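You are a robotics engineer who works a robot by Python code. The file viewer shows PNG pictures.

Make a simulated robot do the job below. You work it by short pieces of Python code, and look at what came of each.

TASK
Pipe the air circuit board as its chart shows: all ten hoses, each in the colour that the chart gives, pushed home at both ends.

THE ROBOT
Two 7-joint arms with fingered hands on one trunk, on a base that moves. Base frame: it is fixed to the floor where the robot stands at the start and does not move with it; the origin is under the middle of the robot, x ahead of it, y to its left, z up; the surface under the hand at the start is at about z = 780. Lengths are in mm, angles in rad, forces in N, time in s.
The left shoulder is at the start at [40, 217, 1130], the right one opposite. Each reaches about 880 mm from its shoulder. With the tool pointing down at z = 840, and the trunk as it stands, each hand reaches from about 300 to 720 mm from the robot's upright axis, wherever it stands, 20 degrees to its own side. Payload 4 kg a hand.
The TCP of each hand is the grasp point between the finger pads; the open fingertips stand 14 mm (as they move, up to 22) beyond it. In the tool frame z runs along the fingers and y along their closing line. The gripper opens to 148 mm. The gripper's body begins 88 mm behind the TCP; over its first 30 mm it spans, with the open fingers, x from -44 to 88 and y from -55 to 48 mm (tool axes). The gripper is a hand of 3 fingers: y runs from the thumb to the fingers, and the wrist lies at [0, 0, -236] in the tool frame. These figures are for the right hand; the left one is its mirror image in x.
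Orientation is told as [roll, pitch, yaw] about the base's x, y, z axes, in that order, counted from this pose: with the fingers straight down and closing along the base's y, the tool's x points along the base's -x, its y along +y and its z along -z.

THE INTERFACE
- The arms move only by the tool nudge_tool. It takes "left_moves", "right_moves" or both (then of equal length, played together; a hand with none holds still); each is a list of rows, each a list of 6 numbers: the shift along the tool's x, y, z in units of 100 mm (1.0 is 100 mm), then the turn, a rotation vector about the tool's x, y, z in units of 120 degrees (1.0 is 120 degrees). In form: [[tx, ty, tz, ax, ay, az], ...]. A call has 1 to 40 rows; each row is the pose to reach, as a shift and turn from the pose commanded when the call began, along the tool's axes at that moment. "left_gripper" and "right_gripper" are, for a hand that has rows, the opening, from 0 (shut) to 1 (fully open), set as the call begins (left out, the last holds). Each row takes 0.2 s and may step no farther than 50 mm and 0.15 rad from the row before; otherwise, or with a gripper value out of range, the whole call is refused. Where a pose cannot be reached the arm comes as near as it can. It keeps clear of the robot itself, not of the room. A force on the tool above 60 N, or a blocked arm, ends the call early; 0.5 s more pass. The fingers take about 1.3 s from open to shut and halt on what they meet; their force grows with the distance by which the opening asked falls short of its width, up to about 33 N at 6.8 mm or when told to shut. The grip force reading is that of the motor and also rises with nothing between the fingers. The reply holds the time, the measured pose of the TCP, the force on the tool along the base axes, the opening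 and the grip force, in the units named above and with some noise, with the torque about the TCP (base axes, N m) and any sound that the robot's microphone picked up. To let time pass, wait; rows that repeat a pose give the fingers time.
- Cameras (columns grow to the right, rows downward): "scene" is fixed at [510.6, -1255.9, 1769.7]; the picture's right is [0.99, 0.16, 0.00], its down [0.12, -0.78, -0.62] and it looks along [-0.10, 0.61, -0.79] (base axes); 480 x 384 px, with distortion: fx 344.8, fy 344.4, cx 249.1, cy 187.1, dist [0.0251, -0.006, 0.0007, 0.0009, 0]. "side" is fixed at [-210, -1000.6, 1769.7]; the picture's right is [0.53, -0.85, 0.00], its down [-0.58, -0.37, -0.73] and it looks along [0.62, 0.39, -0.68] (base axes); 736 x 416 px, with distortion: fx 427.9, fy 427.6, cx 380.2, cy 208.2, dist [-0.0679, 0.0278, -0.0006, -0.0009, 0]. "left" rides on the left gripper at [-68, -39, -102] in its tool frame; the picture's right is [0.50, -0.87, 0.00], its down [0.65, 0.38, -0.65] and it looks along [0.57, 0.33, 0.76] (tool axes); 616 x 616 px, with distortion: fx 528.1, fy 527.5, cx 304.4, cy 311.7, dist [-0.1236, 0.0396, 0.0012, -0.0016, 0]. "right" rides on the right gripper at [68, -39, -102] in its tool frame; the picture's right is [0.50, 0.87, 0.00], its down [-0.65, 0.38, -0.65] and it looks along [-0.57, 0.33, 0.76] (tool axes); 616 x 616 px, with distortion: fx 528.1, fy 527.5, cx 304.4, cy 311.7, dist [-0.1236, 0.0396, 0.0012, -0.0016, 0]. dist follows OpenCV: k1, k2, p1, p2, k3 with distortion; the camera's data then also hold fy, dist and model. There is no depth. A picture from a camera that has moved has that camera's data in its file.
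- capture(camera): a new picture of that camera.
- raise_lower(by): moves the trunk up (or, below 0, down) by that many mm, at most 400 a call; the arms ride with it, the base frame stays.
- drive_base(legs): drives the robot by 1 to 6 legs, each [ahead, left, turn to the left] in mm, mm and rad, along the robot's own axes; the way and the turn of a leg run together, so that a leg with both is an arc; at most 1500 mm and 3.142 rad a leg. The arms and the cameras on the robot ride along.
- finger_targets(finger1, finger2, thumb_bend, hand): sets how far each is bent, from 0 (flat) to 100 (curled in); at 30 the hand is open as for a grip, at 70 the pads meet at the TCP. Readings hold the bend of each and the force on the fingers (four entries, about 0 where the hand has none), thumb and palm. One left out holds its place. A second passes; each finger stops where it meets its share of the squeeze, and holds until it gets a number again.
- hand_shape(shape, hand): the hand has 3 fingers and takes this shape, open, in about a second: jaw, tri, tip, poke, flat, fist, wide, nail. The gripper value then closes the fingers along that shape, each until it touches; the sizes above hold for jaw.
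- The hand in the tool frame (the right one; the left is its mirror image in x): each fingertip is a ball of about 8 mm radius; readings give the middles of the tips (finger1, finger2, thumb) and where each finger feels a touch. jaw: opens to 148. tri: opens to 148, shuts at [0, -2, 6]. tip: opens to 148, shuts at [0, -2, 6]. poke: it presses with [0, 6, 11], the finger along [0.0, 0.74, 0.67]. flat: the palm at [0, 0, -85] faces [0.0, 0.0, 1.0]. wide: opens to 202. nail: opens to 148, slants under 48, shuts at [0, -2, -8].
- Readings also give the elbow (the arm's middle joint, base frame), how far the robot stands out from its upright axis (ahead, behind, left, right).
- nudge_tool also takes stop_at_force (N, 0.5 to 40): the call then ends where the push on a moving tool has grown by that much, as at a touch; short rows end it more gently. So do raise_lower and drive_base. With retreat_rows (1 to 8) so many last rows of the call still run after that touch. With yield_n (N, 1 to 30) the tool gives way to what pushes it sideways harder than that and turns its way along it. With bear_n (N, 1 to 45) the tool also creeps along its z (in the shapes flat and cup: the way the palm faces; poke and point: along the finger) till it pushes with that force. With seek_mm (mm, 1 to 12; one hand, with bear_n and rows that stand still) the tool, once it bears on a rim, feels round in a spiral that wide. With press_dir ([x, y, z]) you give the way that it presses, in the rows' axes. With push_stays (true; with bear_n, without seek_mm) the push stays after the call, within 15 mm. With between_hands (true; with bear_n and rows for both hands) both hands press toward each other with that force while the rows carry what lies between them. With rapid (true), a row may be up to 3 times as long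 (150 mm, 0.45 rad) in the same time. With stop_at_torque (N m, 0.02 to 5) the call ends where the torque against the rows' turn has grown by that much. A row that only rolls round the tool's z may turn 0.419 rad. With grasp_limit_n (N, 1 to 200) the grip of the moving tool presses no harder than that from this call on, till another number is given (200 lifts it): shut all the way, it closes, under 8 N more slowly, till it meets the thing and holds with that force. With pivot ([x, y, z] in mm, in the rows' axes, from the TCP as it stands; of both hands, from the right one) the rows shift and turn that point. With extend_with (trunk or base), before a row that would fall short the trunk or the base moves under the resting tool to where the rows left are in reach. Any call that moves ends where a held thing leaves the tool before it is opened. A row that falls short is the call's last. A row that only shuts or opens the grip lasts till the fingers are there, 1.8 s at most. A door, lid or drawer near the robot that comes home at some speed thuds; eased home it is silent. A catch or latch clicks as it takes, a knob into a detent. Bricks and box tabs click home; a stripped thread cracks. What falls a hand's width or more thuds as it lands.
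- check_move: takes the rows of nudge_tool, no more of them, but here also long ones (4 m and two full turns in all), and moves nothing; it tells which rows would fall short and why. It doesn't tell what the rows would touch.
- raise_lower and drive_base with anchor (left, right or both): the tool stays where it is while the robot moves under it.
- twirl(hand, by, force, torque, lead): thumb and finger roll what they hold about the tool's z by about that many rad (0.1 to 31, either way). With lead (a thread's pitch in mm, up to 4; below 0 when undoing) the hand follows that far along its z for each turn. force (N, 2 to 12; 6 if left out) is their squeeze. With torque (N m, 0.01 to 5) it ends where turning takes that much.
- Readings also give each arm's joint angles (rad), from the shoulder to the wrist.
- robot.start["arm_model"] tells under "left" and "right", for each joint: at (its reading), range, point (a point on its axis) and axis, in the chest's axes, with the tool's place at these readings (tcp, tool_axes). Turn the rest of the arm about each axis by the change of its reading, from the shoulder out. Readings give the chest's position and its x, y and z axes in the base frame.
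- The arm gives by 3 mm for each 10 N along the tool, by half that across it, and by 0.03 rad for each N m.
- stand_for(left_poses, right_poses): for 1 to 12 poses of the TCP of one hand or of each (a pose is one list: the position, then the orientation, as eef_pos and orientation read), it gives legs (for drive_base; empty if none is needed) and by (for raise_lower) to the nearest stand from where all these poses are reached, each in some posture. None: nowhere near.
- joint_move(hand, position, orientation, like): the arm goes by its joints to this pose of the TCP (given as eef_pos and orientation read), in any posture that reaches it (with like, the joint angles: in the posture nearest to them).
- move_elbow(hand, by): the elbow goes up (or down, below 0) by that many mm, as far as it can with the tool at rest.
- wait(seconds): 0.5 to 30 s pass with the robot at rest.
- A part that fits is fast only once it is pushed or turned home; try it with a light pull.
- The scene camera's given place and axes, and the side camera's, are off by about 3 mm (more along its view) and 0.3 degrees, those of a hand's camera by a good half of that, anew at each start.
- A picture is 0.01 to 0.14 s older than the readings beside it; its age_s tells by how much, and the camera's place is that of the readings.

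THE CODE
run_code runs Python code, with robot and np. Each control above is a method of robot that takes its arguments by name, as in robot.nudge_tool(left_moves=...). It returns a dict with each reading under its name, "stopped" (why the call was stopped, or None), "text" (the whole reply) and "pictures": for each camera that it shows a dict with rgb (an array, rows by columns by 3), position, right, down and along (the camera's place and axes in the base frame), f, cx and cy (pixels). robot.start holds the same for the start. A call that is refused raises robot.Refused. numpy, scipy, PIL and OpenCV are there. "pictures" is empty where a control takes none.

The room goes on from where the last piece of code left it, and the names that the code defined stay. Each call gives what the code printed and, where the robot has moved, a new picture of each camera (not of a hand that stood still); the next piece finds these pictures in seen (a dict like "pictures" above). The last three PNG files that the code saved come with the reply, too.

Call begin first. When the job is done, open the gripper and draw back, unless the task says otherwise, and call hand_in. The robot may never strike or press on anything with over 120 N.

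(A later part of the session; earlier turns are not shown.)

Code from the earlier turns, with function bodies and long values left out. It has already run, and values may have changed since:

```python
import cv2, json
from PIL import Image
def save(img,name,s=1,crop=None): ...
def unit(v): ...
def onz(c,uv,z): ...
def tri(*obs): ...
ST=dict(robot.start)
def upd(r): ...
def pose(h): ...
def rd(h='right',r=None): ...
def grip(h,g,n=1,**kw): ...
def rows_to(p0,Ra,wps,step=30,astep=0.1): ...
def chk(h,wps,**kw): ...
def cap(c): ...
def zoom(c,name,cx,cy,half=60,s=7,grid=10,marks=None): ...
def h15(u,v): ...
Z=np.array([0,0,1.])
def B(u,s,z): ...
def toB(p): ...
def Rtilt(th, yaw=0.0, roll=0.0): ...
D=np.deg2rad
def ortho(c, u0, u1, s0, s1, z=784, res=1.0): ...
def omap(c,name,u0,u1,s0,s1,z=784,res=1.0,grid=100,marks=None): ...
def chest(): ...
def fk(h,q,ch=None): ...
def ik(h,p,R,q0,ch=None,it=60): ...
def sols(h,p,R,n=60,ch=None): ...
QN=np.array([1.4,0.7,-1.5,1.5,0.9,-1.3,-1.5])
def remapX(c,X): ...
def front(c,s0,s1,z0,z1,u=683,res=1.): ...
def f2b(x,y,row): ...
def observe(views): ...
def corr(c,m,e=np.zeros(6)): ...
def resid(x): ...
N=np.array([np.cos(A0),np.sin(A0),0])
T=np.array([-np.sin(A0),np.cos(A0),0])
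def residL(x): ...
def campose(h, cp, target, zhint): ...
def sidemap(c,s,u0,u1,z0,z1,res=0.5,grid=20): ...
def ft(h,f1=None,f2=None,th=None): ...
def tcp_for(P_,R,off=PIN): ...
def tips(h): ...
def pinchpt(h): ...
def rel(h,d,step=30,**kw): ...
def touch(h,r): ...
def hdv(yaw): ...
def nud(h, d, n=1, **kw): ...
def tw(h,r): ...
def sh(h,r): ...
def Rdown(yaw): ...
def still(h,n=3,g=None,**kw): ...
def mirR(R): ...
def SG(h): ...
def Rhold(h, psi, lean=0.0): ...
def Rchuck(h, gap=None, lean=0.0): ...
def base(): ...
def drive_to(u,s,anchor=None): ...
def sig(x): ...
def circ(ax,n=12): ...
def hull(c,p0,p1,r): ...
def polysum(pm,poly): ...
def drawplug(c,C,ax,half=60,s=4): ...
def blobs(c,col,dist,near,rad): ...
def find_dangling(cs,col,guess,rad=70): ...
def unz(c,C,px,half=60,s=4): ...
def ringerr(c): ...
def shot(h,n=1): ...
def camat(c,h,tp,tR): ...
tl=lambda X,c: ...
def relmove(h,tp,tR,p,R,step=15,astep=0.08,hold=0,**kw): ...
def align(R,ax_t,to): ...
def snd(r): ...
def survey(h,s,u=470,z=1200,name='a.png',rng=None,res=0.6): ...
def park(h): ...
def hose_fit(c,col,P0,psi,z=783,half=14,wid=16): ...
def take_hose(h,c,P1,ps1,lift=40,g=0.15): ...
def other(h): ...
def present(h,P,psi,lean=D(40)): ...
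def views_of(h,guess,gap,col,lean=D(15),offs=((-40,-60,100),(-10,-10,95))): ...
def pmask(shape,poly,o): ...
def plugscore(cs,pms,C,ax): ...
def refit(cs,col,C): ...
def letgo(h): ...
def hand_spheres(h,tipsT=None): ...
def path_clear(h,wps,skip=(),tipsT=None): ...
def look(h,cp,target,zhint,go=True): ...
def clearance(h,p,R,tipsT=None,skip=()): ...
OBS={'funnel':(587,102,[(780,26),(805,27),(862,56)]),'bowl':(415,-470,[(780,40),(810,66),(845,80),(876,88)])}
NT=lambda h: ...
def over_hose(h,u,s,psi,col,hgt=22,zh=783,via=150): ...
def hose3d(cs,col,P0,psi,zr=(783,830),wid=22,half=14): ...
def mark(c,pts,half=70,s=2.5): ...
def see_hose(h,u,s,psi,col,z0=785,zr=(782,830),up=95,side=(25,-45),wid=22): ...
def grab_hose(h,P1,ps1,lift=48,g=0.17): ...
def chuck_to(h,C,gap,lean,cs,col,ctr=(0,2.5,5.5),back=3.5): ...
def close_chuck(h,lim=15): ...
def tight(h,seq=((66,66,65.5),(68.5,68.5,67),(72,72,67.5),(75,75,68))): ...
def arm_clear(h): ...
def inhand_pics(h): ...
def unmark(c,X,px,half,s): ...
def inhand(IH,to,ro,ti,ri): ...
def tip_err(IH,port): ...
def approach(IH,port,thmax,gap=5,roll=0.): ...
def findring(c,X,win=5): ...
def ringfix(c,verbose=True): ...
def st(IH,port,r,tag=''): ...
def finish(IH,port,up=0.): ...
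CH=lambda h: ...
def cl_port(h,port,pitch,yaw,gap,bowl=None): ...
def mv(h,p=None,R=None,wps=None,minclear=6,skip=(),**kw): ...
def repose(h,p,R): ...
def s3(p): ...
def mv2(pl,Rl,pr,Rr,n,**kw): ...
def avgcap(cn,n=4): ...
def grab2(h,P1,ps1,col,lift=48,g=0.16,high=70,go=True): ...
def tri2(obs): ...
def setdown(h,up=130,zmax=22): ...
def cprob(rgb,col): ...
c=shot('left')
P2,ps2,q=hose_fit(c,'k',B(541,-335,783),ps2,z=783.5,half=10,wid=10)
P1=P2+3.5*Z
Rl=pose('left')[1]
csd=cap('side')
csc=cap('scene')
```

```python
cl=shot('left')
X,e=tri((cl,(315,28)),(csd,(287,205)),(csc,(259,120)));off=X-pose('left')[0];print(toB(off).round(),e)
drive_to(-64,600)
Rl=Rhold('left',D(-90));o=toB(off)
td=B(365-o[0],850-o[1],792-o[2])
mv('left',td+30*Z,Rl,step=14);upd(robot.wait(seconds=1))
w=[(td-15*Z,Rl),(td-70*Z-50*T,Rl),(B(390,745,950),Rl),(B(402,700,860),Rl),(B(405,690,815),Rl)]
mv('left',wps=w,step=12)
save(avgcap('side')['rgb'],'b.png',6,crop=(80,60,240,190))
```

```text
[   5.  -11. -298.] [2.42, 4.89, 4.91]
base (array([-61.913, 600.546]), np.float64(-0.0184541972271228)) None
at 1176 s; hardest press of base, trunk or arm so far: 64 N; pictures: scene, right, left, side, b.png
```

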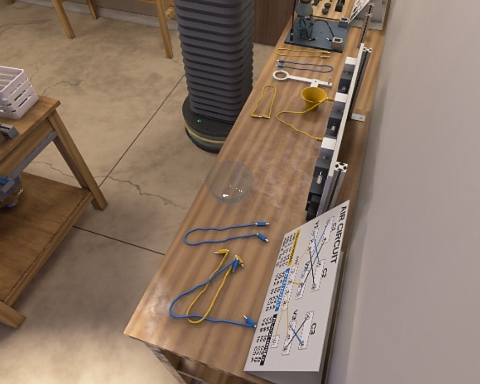

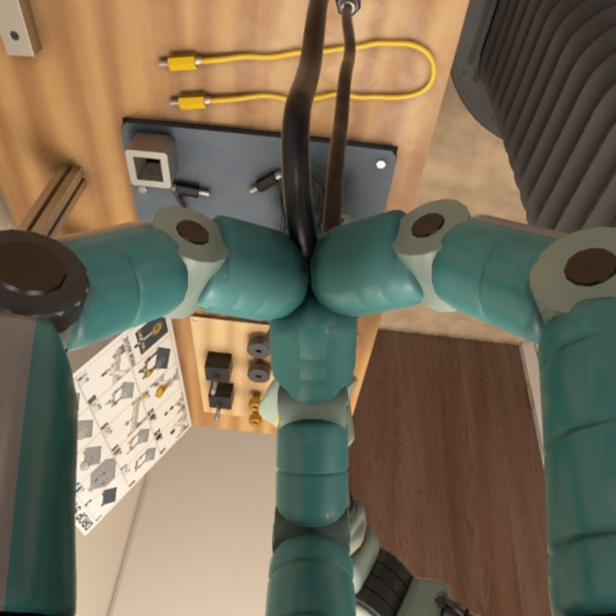

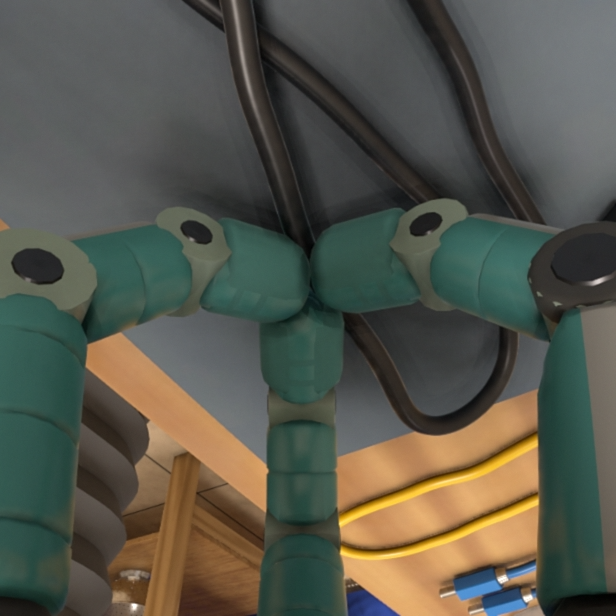

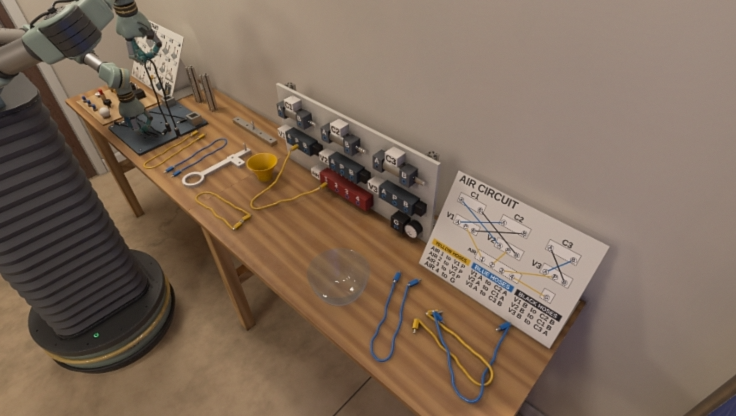

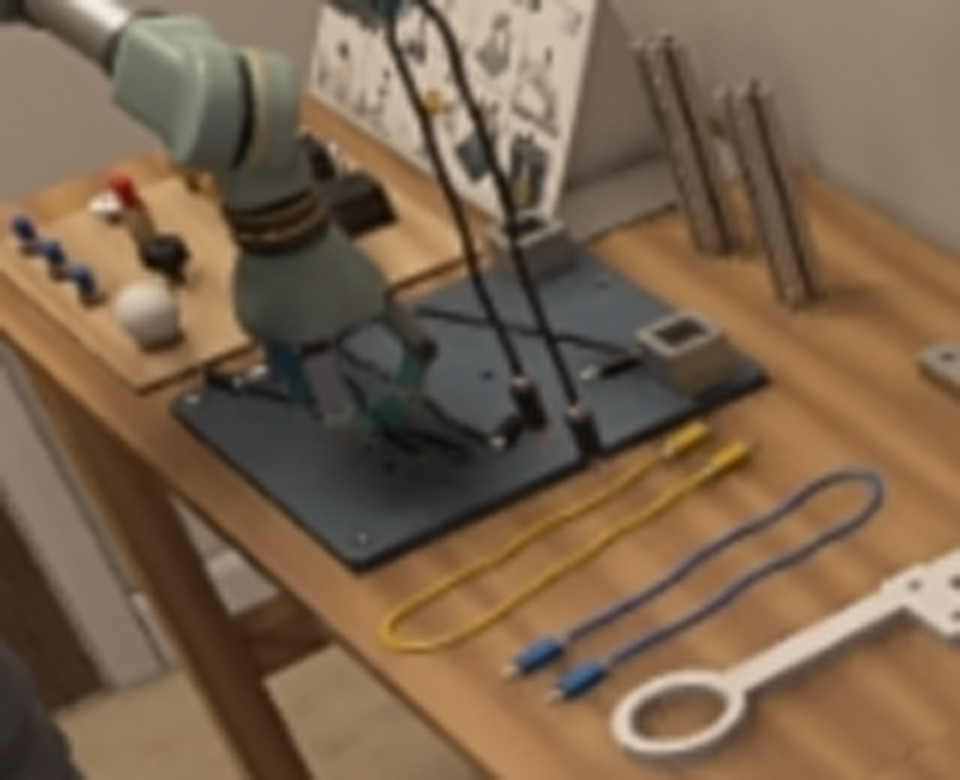

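```python
nud('left',-35*N,6)
setdown('left',up=150,zmax=26)
c=survey('left',680,u=450,z=1200,rng=(400,950),res=0.55)
```

```text
down 793.6 True
at 1192 s; hardest press of base, trunk or arm so far: 64 N; pictures: scene, left, side, a.png
```

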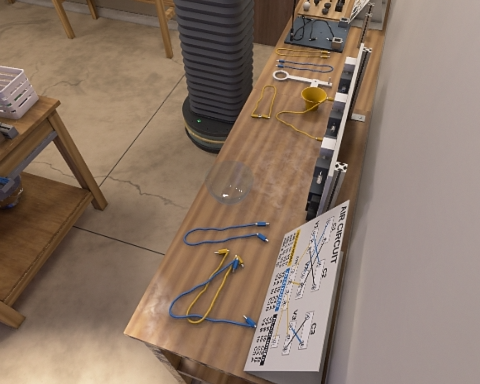

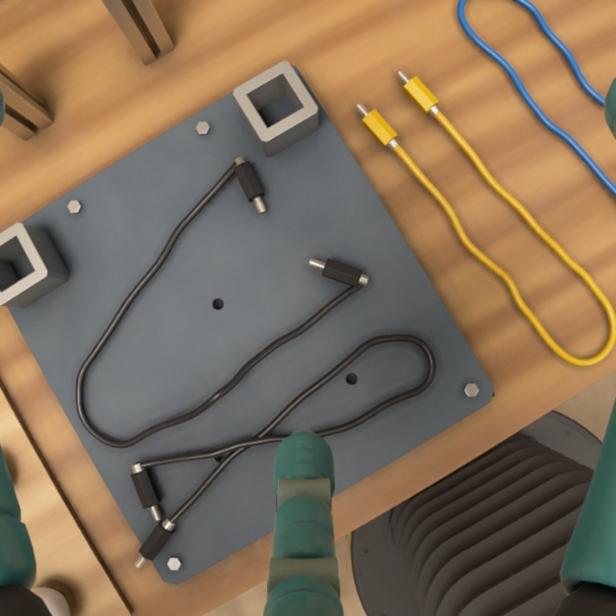

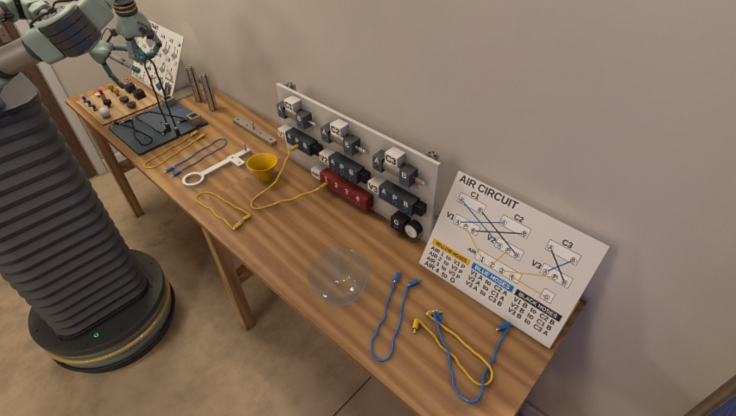

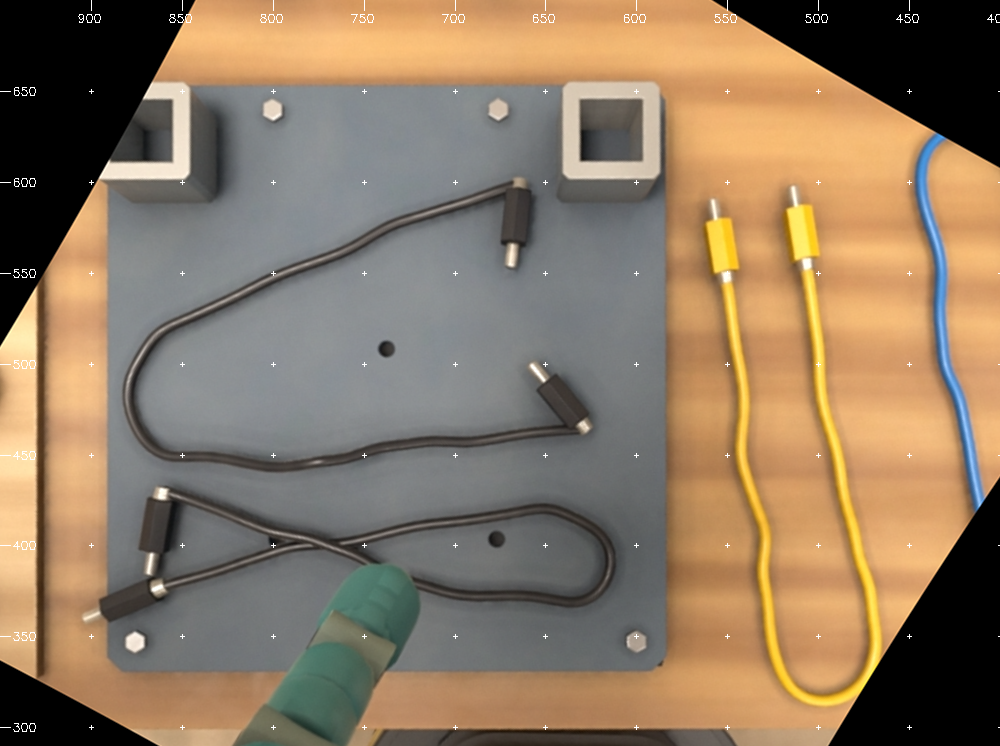

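```python
drive_to(-64,470)
P1,ps1,pit,q=see_hose('left',412,531,D(10),'y',z0=784,zr=(782,790),wid=10)
if q>0.4:
    P1[2]=min(P1[2],785)
    ok=grab2('left',P1,ps1,'y',lift=48,g=0.15,high=90)
```

```text
base (array([-66.056, 470.763]), np.float64(-0.025454197227122805)) None
Traceback (most recent call last):
  File "code141", line 3, in <module>
    P1,ps1,pit,q=see_hose('left',412,531,D(10),'y',z0=784,zr=(782,790),wid=10)
                 ~~~~~~~~^^^^^^^^^^^^^^^^^^^^^^^^^^^^^^^^^^^^^^^^^^^^^^^^^^^^^
  File "code67", line 4, in see_hose
    t=chk(h,[(Pg+up*Z,Rg),(Pg,Rg)]).split('\n')[0];assert 'every row' in t,t
                                                          ^^^^^^^^^^^^^^^^
AssertionError: left hand would fall short: row 7, 8, 9, 10, 11, 12, 13, 14, 15, 16, 17, 18, 19, 20, 21, 22, 23, 24, 25 (row 7: joint 3, 7 at its end (1 is at the shoulder); short by 8.0 mm and 0.14 rad; another posture of the arm reaches the last pose; with extend_with the robot looks for a place from which the rows are in reach)
at 1194 s; hardest press of base, trunk or arm so far: 64 N; pictures: scene, right, left, side
```

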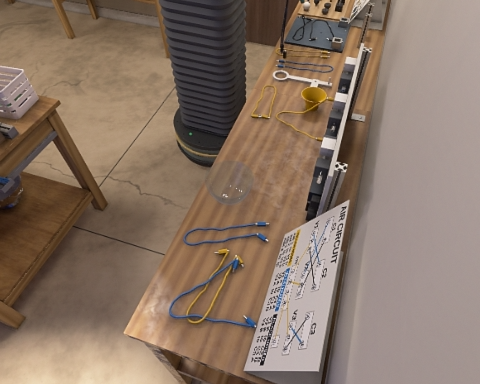

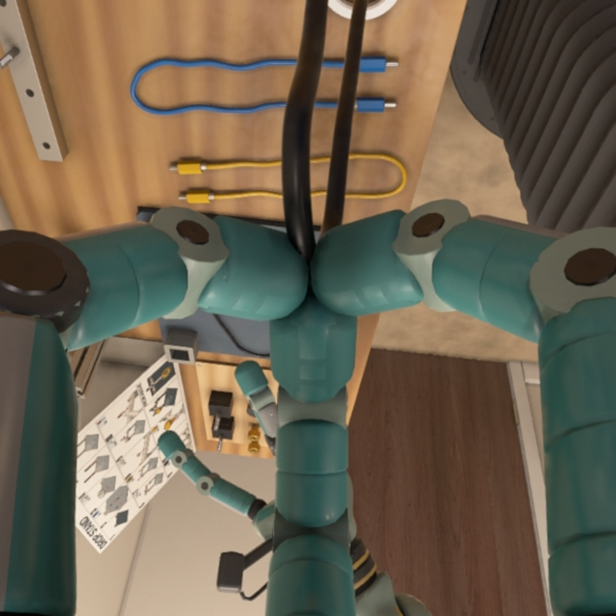

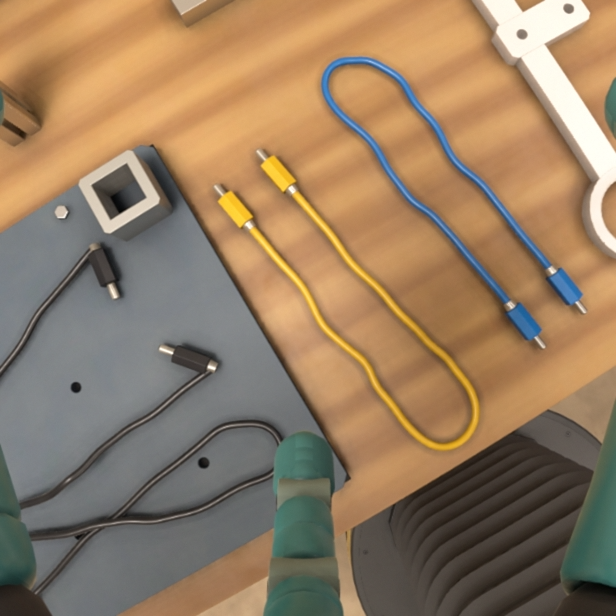

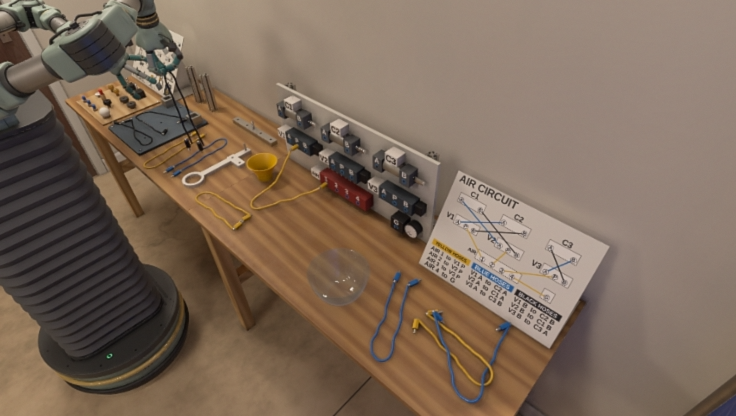

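```python
print(ST['left_joint angles'],ST['chest position'])
for psi in (10,-30,-80):
    for z in (900,785):
        print(psi,z,ik('left',B(412,531,z),Rhold('left',D(psi)),QN))
```

```text
[1.513, 0.726, -1.709, 2.229, 1.091, -1.318, -2.628] [17.1, 471.0, 1301.3]
10 900 (array([ 1.053,  0.364, -1.337,  1.629,  1.749, -1.991,  0.473]), True)
10 785 (array([ 0.829,  0.282, -1.269,  1.367,  1.421, -1.781,  0.185]), True)
-30 900 (array([ 1.12 ,  0.375, -1.438,  1.628,  1.755, -1.887, -0.243]), True)
-30 785 (array([ 0.897,  0.298, -1.392,  1.368,  1.46 , -1.689, -0.5  ]), True)
-80 900 (array([ 1.208,  0.381, -1.572,  1.629,  1.765, -1.752, -1.139]), True)
-80 785 (array([ 0.991,  0.307, -1.558,  1.369,  1.51 , -1.561, -1.36 ]), True)
at 1194 s; hardest press of base, trunk or arm so far: 64 N; pictures: none, as the robot has not moved
```

```python
def goto(h,p,R,**kw):
    p0,R0=pose(h);p=np.array(p,float)
    cands=[[(p,R)]]
    pm=(p0+p)/2;pm[2]=max(pm[2],min(p0[2],p[2])+20)
    for psi in (60,110,0,-60,160):
        for ln in (0,25):
            cands.append([(pm,Rhold(h,D(psi)*SG(h),D(ln))),(p,R)])
    cands.append([(pm,Rtilt(D(35))),(p,R)])
    for w in cands:
        cl_=path_clear(h,w)
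        if cl_[1]<8: continue
        if len(rows_to(p0,R0,w,30,0.1))>40:
            n=len(rows_to(p0,R0,w,45,0.14))
            if n>40: continue
            k2=dict(step=45,astep=0.14)
        else: k2={}
        if 'every row' in chk(h,w).split('\n')[0]:
            return mv(h,wps=w,**{**k2,**kw})
    raise Exception(('no path',h,cl_))
print(SG('left'),SG('right'))
goto('left',B(400,540,960),Rhold('left',D(10)))
print(ST['left_joint angles'])
P1,ps1,pit,q=see_hose('left',412,531,D(10),'y',z0=784,zr=(782,790),wid=10)
if q>0.4:
    P1[2]=min(P1[2],785)
    ok=grab2('left',P1,ps1,'y',lift=48,g=0.15,high=90)
```

```text
-1 1
Traceback (most recent call last):
  File "code143", line 22, in <module>
    goto('left',B(400,540,960),Rhold('left',D(10)))
    ~~~~^^^^^^^^^^^^^^^^^^^^^^^^^^^^^^^^^^^^^^^^^^^
  File "code143", line 20, in goto
    raise Exception(('no path',h,cl_))
Exception: ('no path', 'left', ('table', 164.3))
at 1198 s; hardest press of base, trunk or arm so far: 64 N; pictures: scene, side
```

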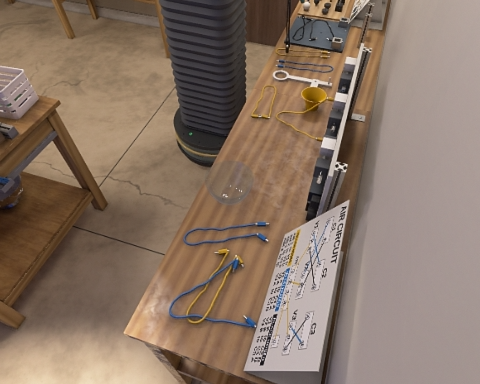

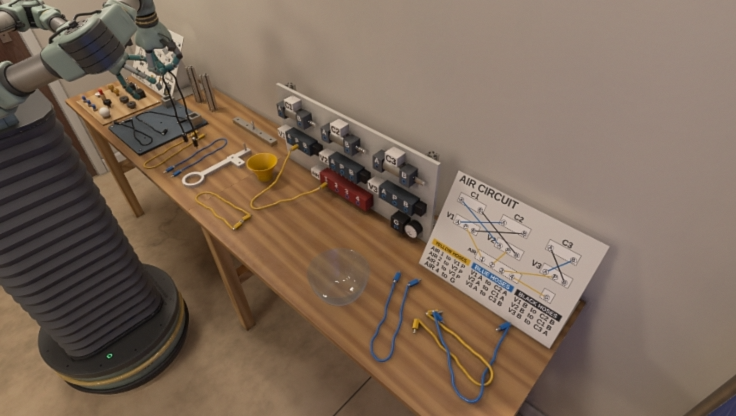

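```python
print(toB(pose('left')[0]),toB(pose('right')[0]),toB(ST['right_elbow']))
for w in ([(B(420,560,1000),Rhold('left',D(-110)))],[(B(420,560,1000),Rhold('left',D(-110))),(B(400,540,960),Rhold('left',D(10)))]):
    print(len(rows_to(*pose('left'),w,45,0.14)),chk('left',w)[:400])
```

```text
[ 459.903  543.867 1070.7  ] [ 414.116  227.499 1220.3  ] [ 197.349   -3.127 1424.8  ]
11 every row is in reach
left fingertips at the last pose, as now bent (base frame): [[506.0, 567.0, 995.0], [436.0, 443.0, 995.0], [578.0, 445.0, 995.0]]
26 left hand would fall short: row 25, 26 (row 25: joint 3, 7 at its end (1 is at the shoulder); short by 2.0 mm and 2.147 rad; another posture of the arm reaches the last pose; with extend_with the robot looks for a place from which the rows are in reach)
left fingertips at the last pose, as now bent (base frame): [[413.0, 427.0, 955.0], [555.0, 428.0, 955.0], [483.0, 550.0, 955.0]]
at 1200 s; hardest press of base, trunk or arm so far: 64 N; pictures: scene, side
```

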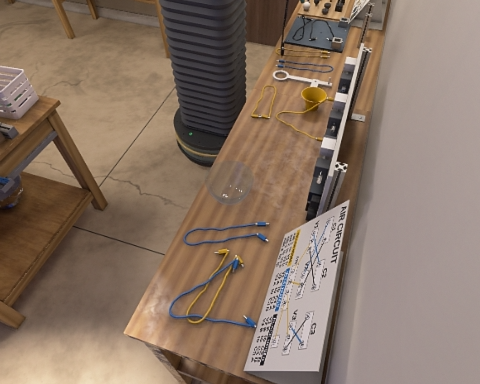

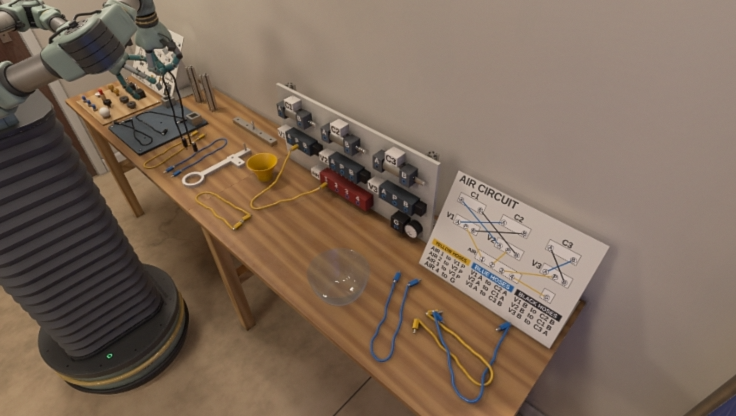

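```python
def okpath(h,w,mc=8):
    return path_clear(h,w)[1]>=mc and 'every row' in chk(h,w).split('\n')[0]
def goto(h,p,R,**kw):
    p0,R0=pose(h);p=np.array(p,float)
    if okpath(h,[(p,R)]): return mv(h,p,R,**kw)
    pm=(p0+p)/2;pm[2]=max(pm[2],min(p0[2],p[2])+20)
    for Rm in [Rhold(h,D(psi)*SG(h),D(ln)) for psi in (80,120,30) for ln in (0,25)]+[Rtilt(D(35))]:
        if okpath(h,[(pm,Rm)]):
            mv(h,pm,Rm,**kw);return mv(h,p,R,**kw)
    raise Exception(('no path',h,path_clear(h,[(p,R)]),chk(h,[(p,R)])[:200]))
goto('left',B(400,540,960),Rhold('left',D(10)))
print(ST['left_joint angles'])
P1,ps1,pit,q=see_hose('left',412,531,D(10),'y',z0=784,zr=(782,790),wid=10)
if q>0.4:
    P1[2]=min(P1[2],785)
    ok=grab2('left',P1,ps1,'y',lift=48,g=0.15,high=90)
```

```text
[1.682, 0.349, -2.084, 1.792, 1.922, -1.285, 0.401]
hose [411.8 532.  782.5] psi 12 pitch -7 q 0.52
fine [ 0.  0. -0.] 0.72
shut w 1.6 [73.0, 73.0, 63.0] z 781.3
lifted w 1.4 None []
at 1230 s; hardest press of base, trunk or arm so far: 64 N; pictures: scene, left, side, a.png, b.png
```

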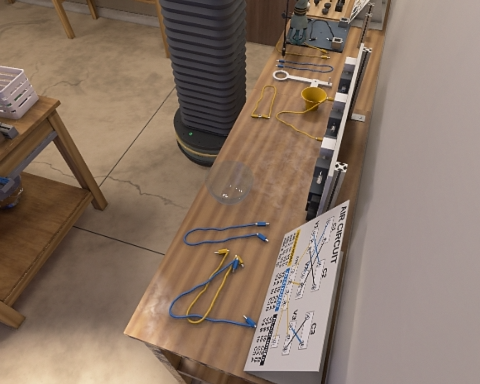

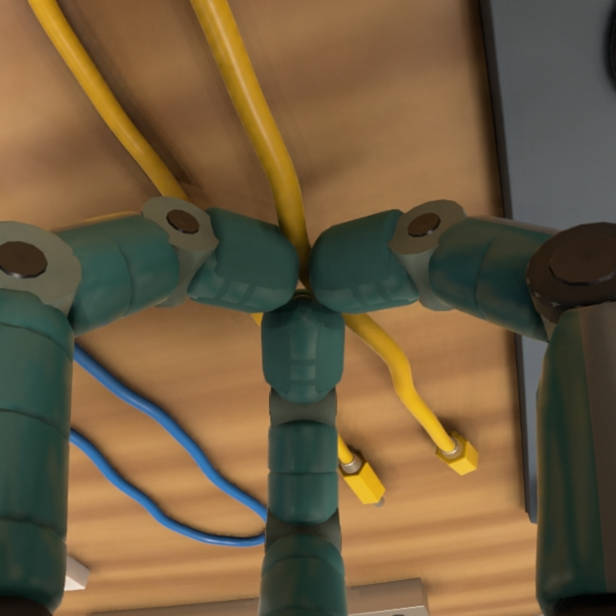

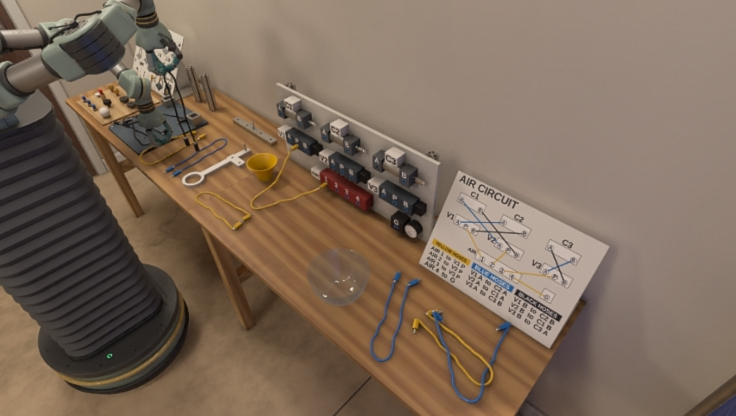

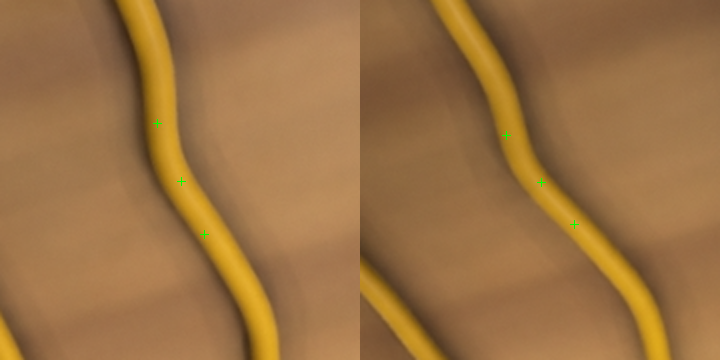

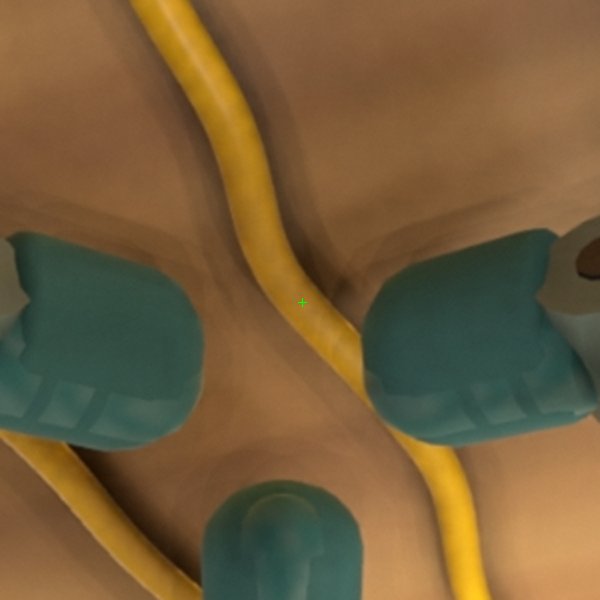

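```python
Rl=pose('left')[1]
mv('left',wps=[(B(420,540,960),Rl),(B(440,600,1130),Rhold('left',D(-30),D(10))),(B(440,700,1240),Rhold('left',D(-80),D(20)))],step=15,astep=0.06)
drive_to(-64,600)
Rr=Rhold('right',D(65))
w=[(B(560,515,1120),Rr)]
mv('right',wps=w,step=15,astep=0.06);upd(robot.wait(seconds=1))
csd=cap('side');csc=cap('scene');cr=shot('right')
save(csd['rgb'],'b.png',5,crop=(80,20,280,200));save(csc['rgb'],'c.png',6,crop=(250,0,370,120))
```

```text
base (array([-65.432, 600.968]), np.float64(0.005545802772877195)) None
at 1246 s; hardest press of base, trunk or arm so far: 64 N; pictures: scene, right, left, side, b.png, c.png
```

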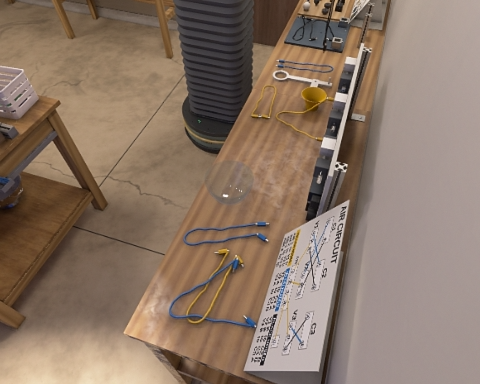

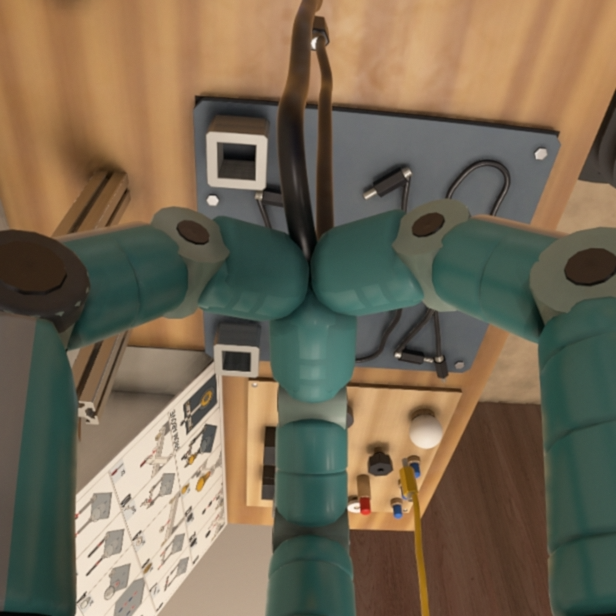

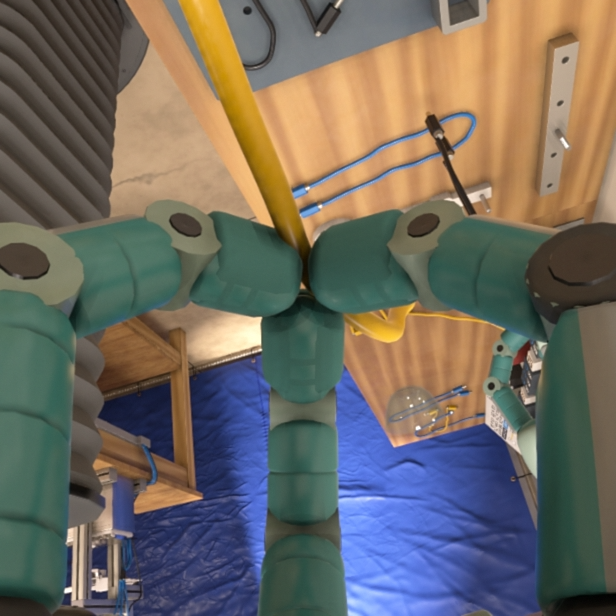

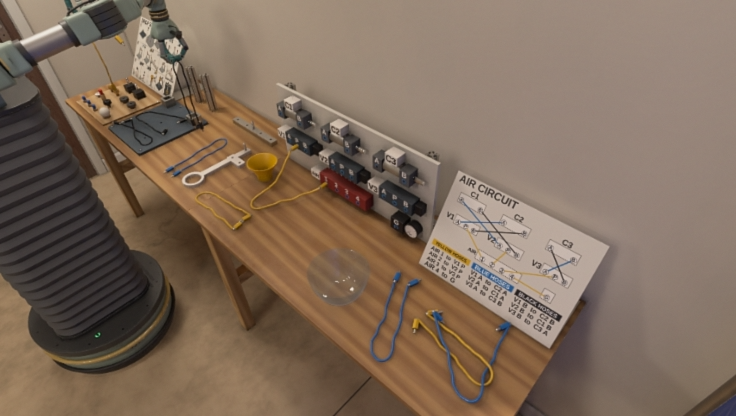

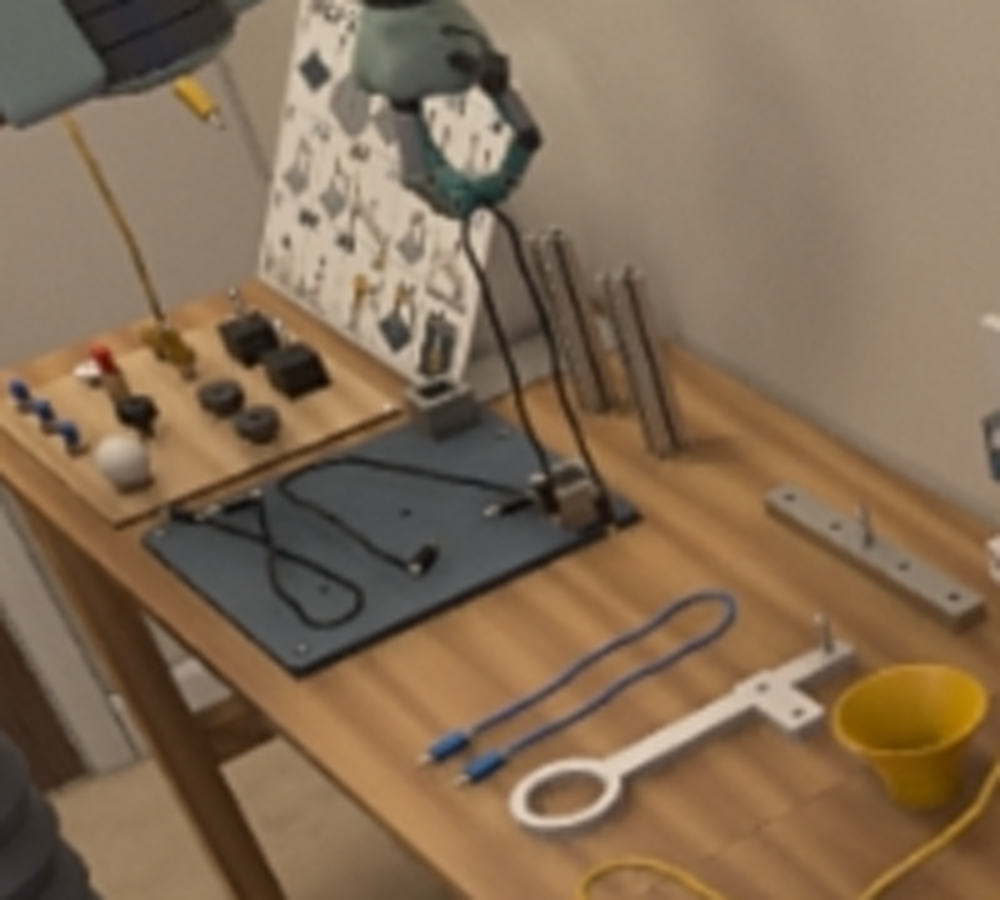

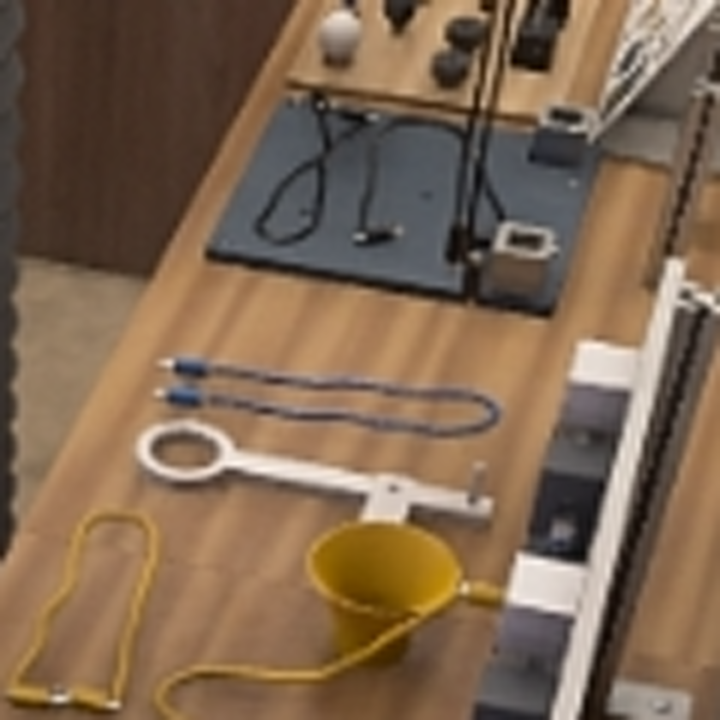

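```python
Rr=Rhold('right',D(65))
w=[(B(570,518,1045),Rr),(B(510,518,995),Rr),(B(440,518,930),Rr),(B(385,518,860),Rr),(B(365,518,805),Rr)]
mv('right',wps=w,step=12,skip=('table',))
setdown('right',up=170,zmax=26)
save(avgcap('side')['rgb'],'b.png',5,crop=(80,60,280,220))
```

```text
down 782.3 True
at 1267 s; hardest press of base, trunk or arm so far: 64 N; pictures: scene, right, side, b.png
```

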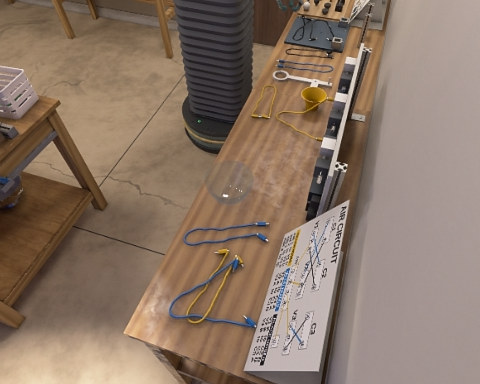

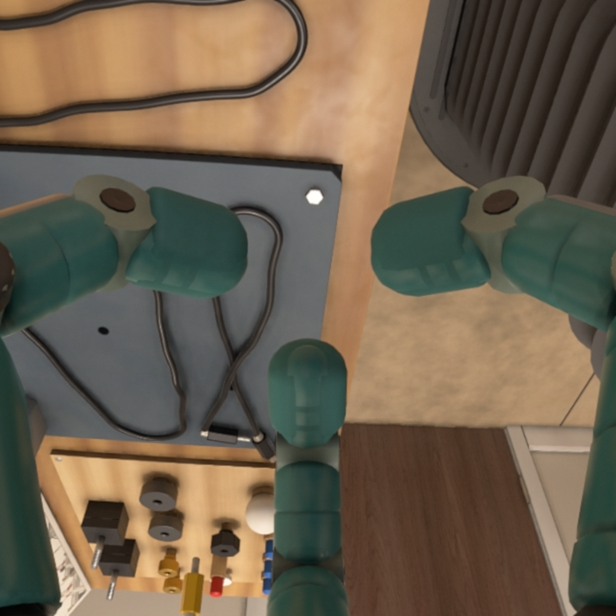

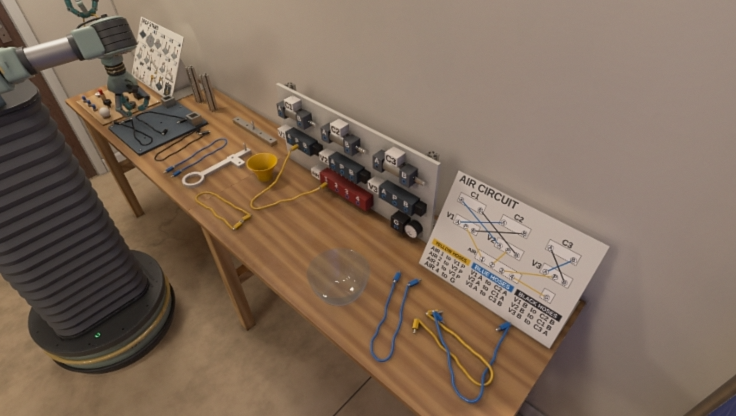

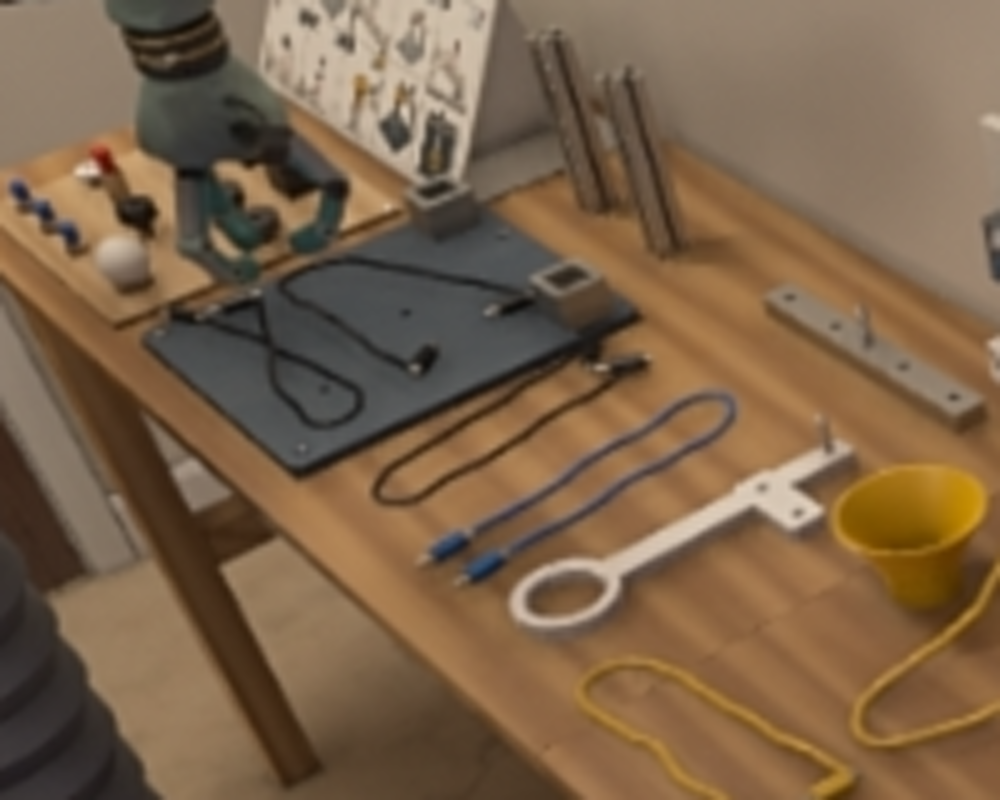

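```python
goto('right',B(440,360,1130),Rtilt(D(35)))
upd(robot.hand_shape(shape='jaw',hand='right'))
rel('left',30*Z)
drive_to(-62,-300)
cb=[]
for (u,s,z) in ((400,-470,1230),(330,-620,1120)):
    p,R=campose('right',B(u,s,z),B(415,-470,830),unit(N+0.6*T))
    goto('right',p,R);upd(robot.wait(seconds=0.5));cb.append(shot('right'))
Image.fromarray(np.hstack([cv2.resize(c['rgb'][108:508,108:508],None,fx=2,fy=2,interpolation=cv2.INTER_CUBIC) for c in cb])).save('a.png')
print(OBS['bowl'])
```

```text
MV right stopped: None err 4.0 0.006 at [ 496.9  279.9 1129.2]
base (array([ -62.988, -312.972]), np.float64(0.006545802772877196)) None
(415, -470, [(780, 40), (810, 66), (845, 80), (876, 88)])
at 1284 s; hardest press of base, trunk or arm so far: 64 N; pictures: scene, right, left, side, a.png
```

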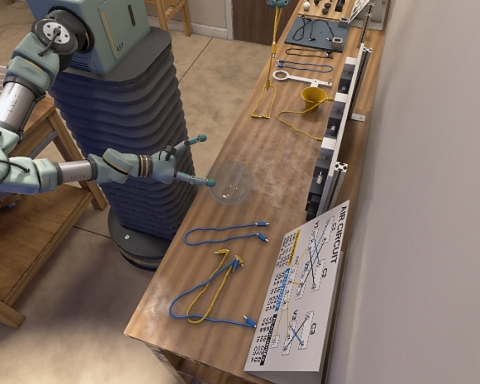

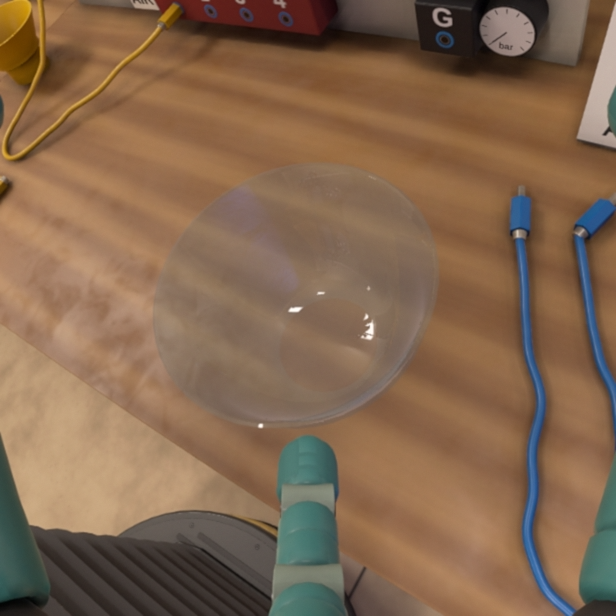

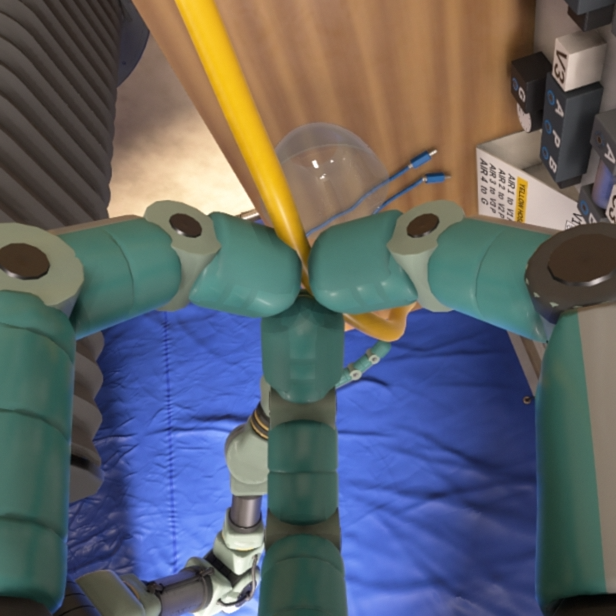

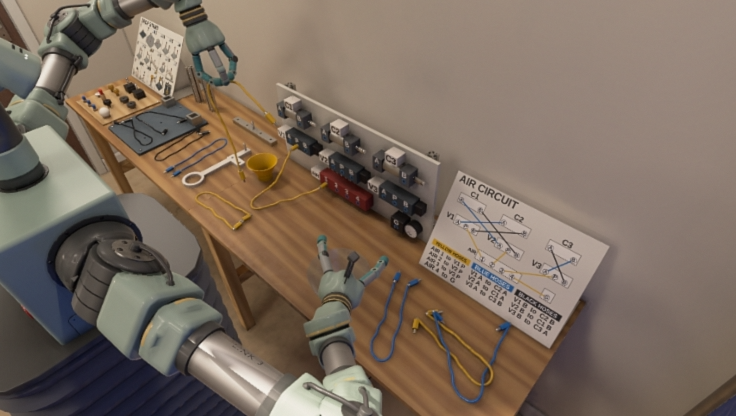

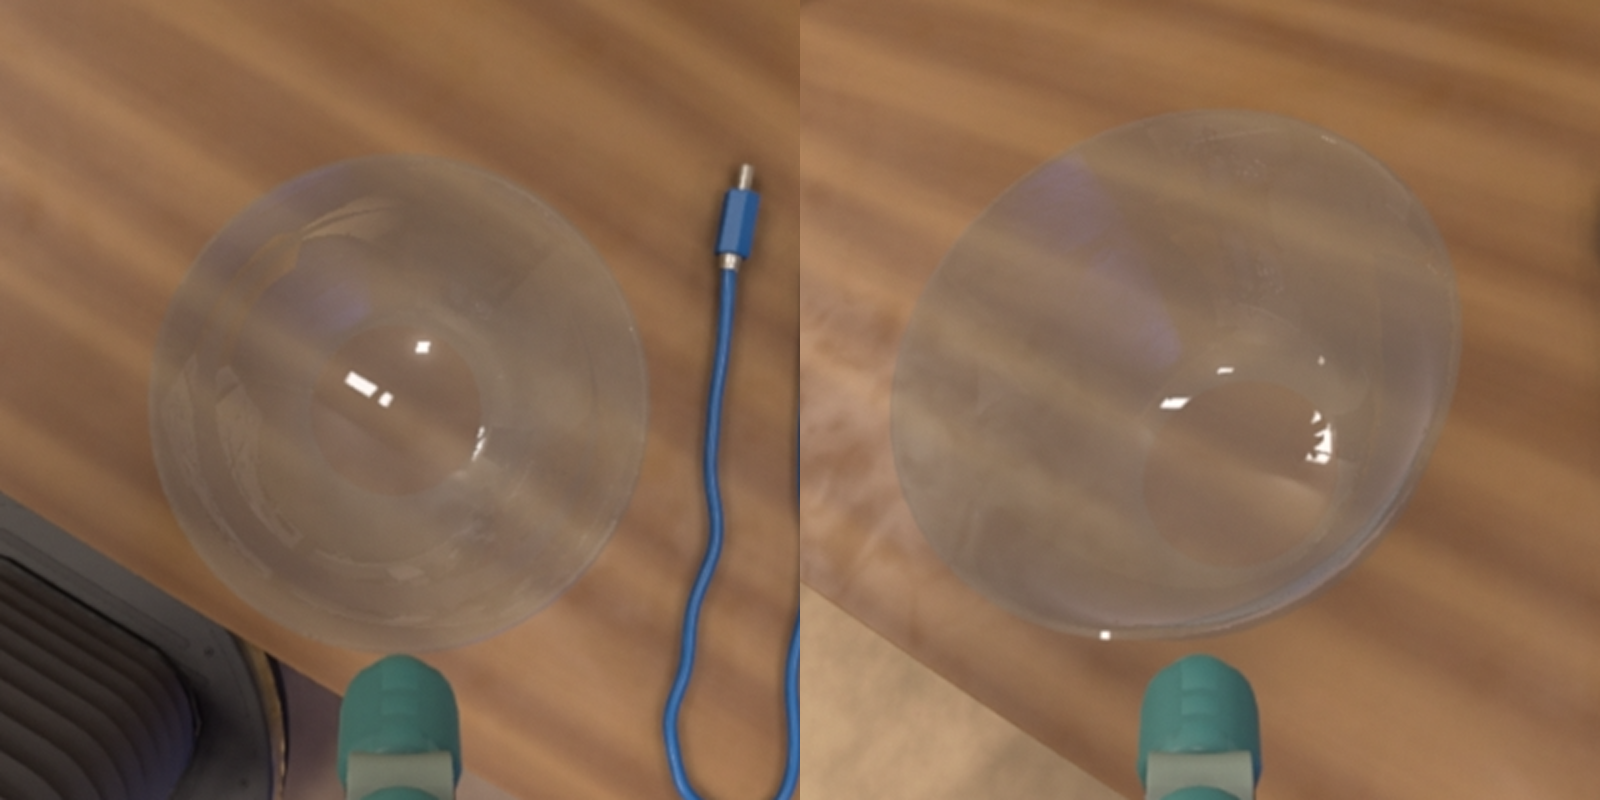

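```python
from scipy.optimize import least_squares
pts=[[(151,405),(648,405),(398,155),(398,653),(222,228),(575,229),(222,580),(575,580)],[(91,400),(661,320),(425,109),(330,638),(210,196),(600,183),(582,540),(150,575)]]
def res(x):
    out=[]
    for c,ps in zip(cb,pts):
        for p in ps:
            uv=((p[0]+.5)/2-.5+108,(p[1]+.5)/2-.5+108);X=toB(onz(c,uv,x[2]));out.append(np.hypot(X[0]-x[0],X[1]-x[1])-x[3])
    return out
o=least_squares(res,[415,-470,875,88]);print(o.x.round(1),np.round(o.fun,1))
BOWL0=o.x.copy()
print(ST['right_joint angles'],toB(ST['right_elbow']),ST['chest position'])
```

```text
[ 415.5 -470.7  871.7   84.4] [-0.7 -0.6 -0.2 -0.4 -0.  -0.6 -0.1 -0.6  1.  -0.1  2.  -1.2 -1.2 -0.2  2.   1. ]
[0.852, 1.405, -1.62, 2.269, -0.728, -0.403, -1.859] [  44.771 -886.443 1246.9  ] [-109.8, -302.2, 1303.8]
at 1284 s; hardest press of base, trunk or arm so far: 64 N; pictures: none, as the robot has not moved
```

```python
mv('left',B(440,40,1270),step=20)
h='right'
Rb=Rdown(0)
goto(h,B(415.5,-470.7,990),Rb)
r=upd(robot.hand_shape(shape='wide',hand=h));print(ST['right_fingertips'],ST['right_gripper_width'],ST['right_joint angles'])
print(chk(h,[(B(415.5,-470.7,845),Rb),(B(400,-250,850),Rb)]).split('\n')[0])
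```

```text
MV right stopped: None err 68.1 2.033 at [ 292.3 -586.4 1005.3]
[[94.8, 55.1, -10.5], [-95.6, 55.0, -11.2], [0.1, -109.4, -13.1]] 202.0 [0.764, 1.023, -1.436, 2.519, 0.393, -1.679, -1.358]
every row is in reach
at 1290 s; hardest press of base, trunk or arm so far: 64 N; pictures: scene, right, left, side
```

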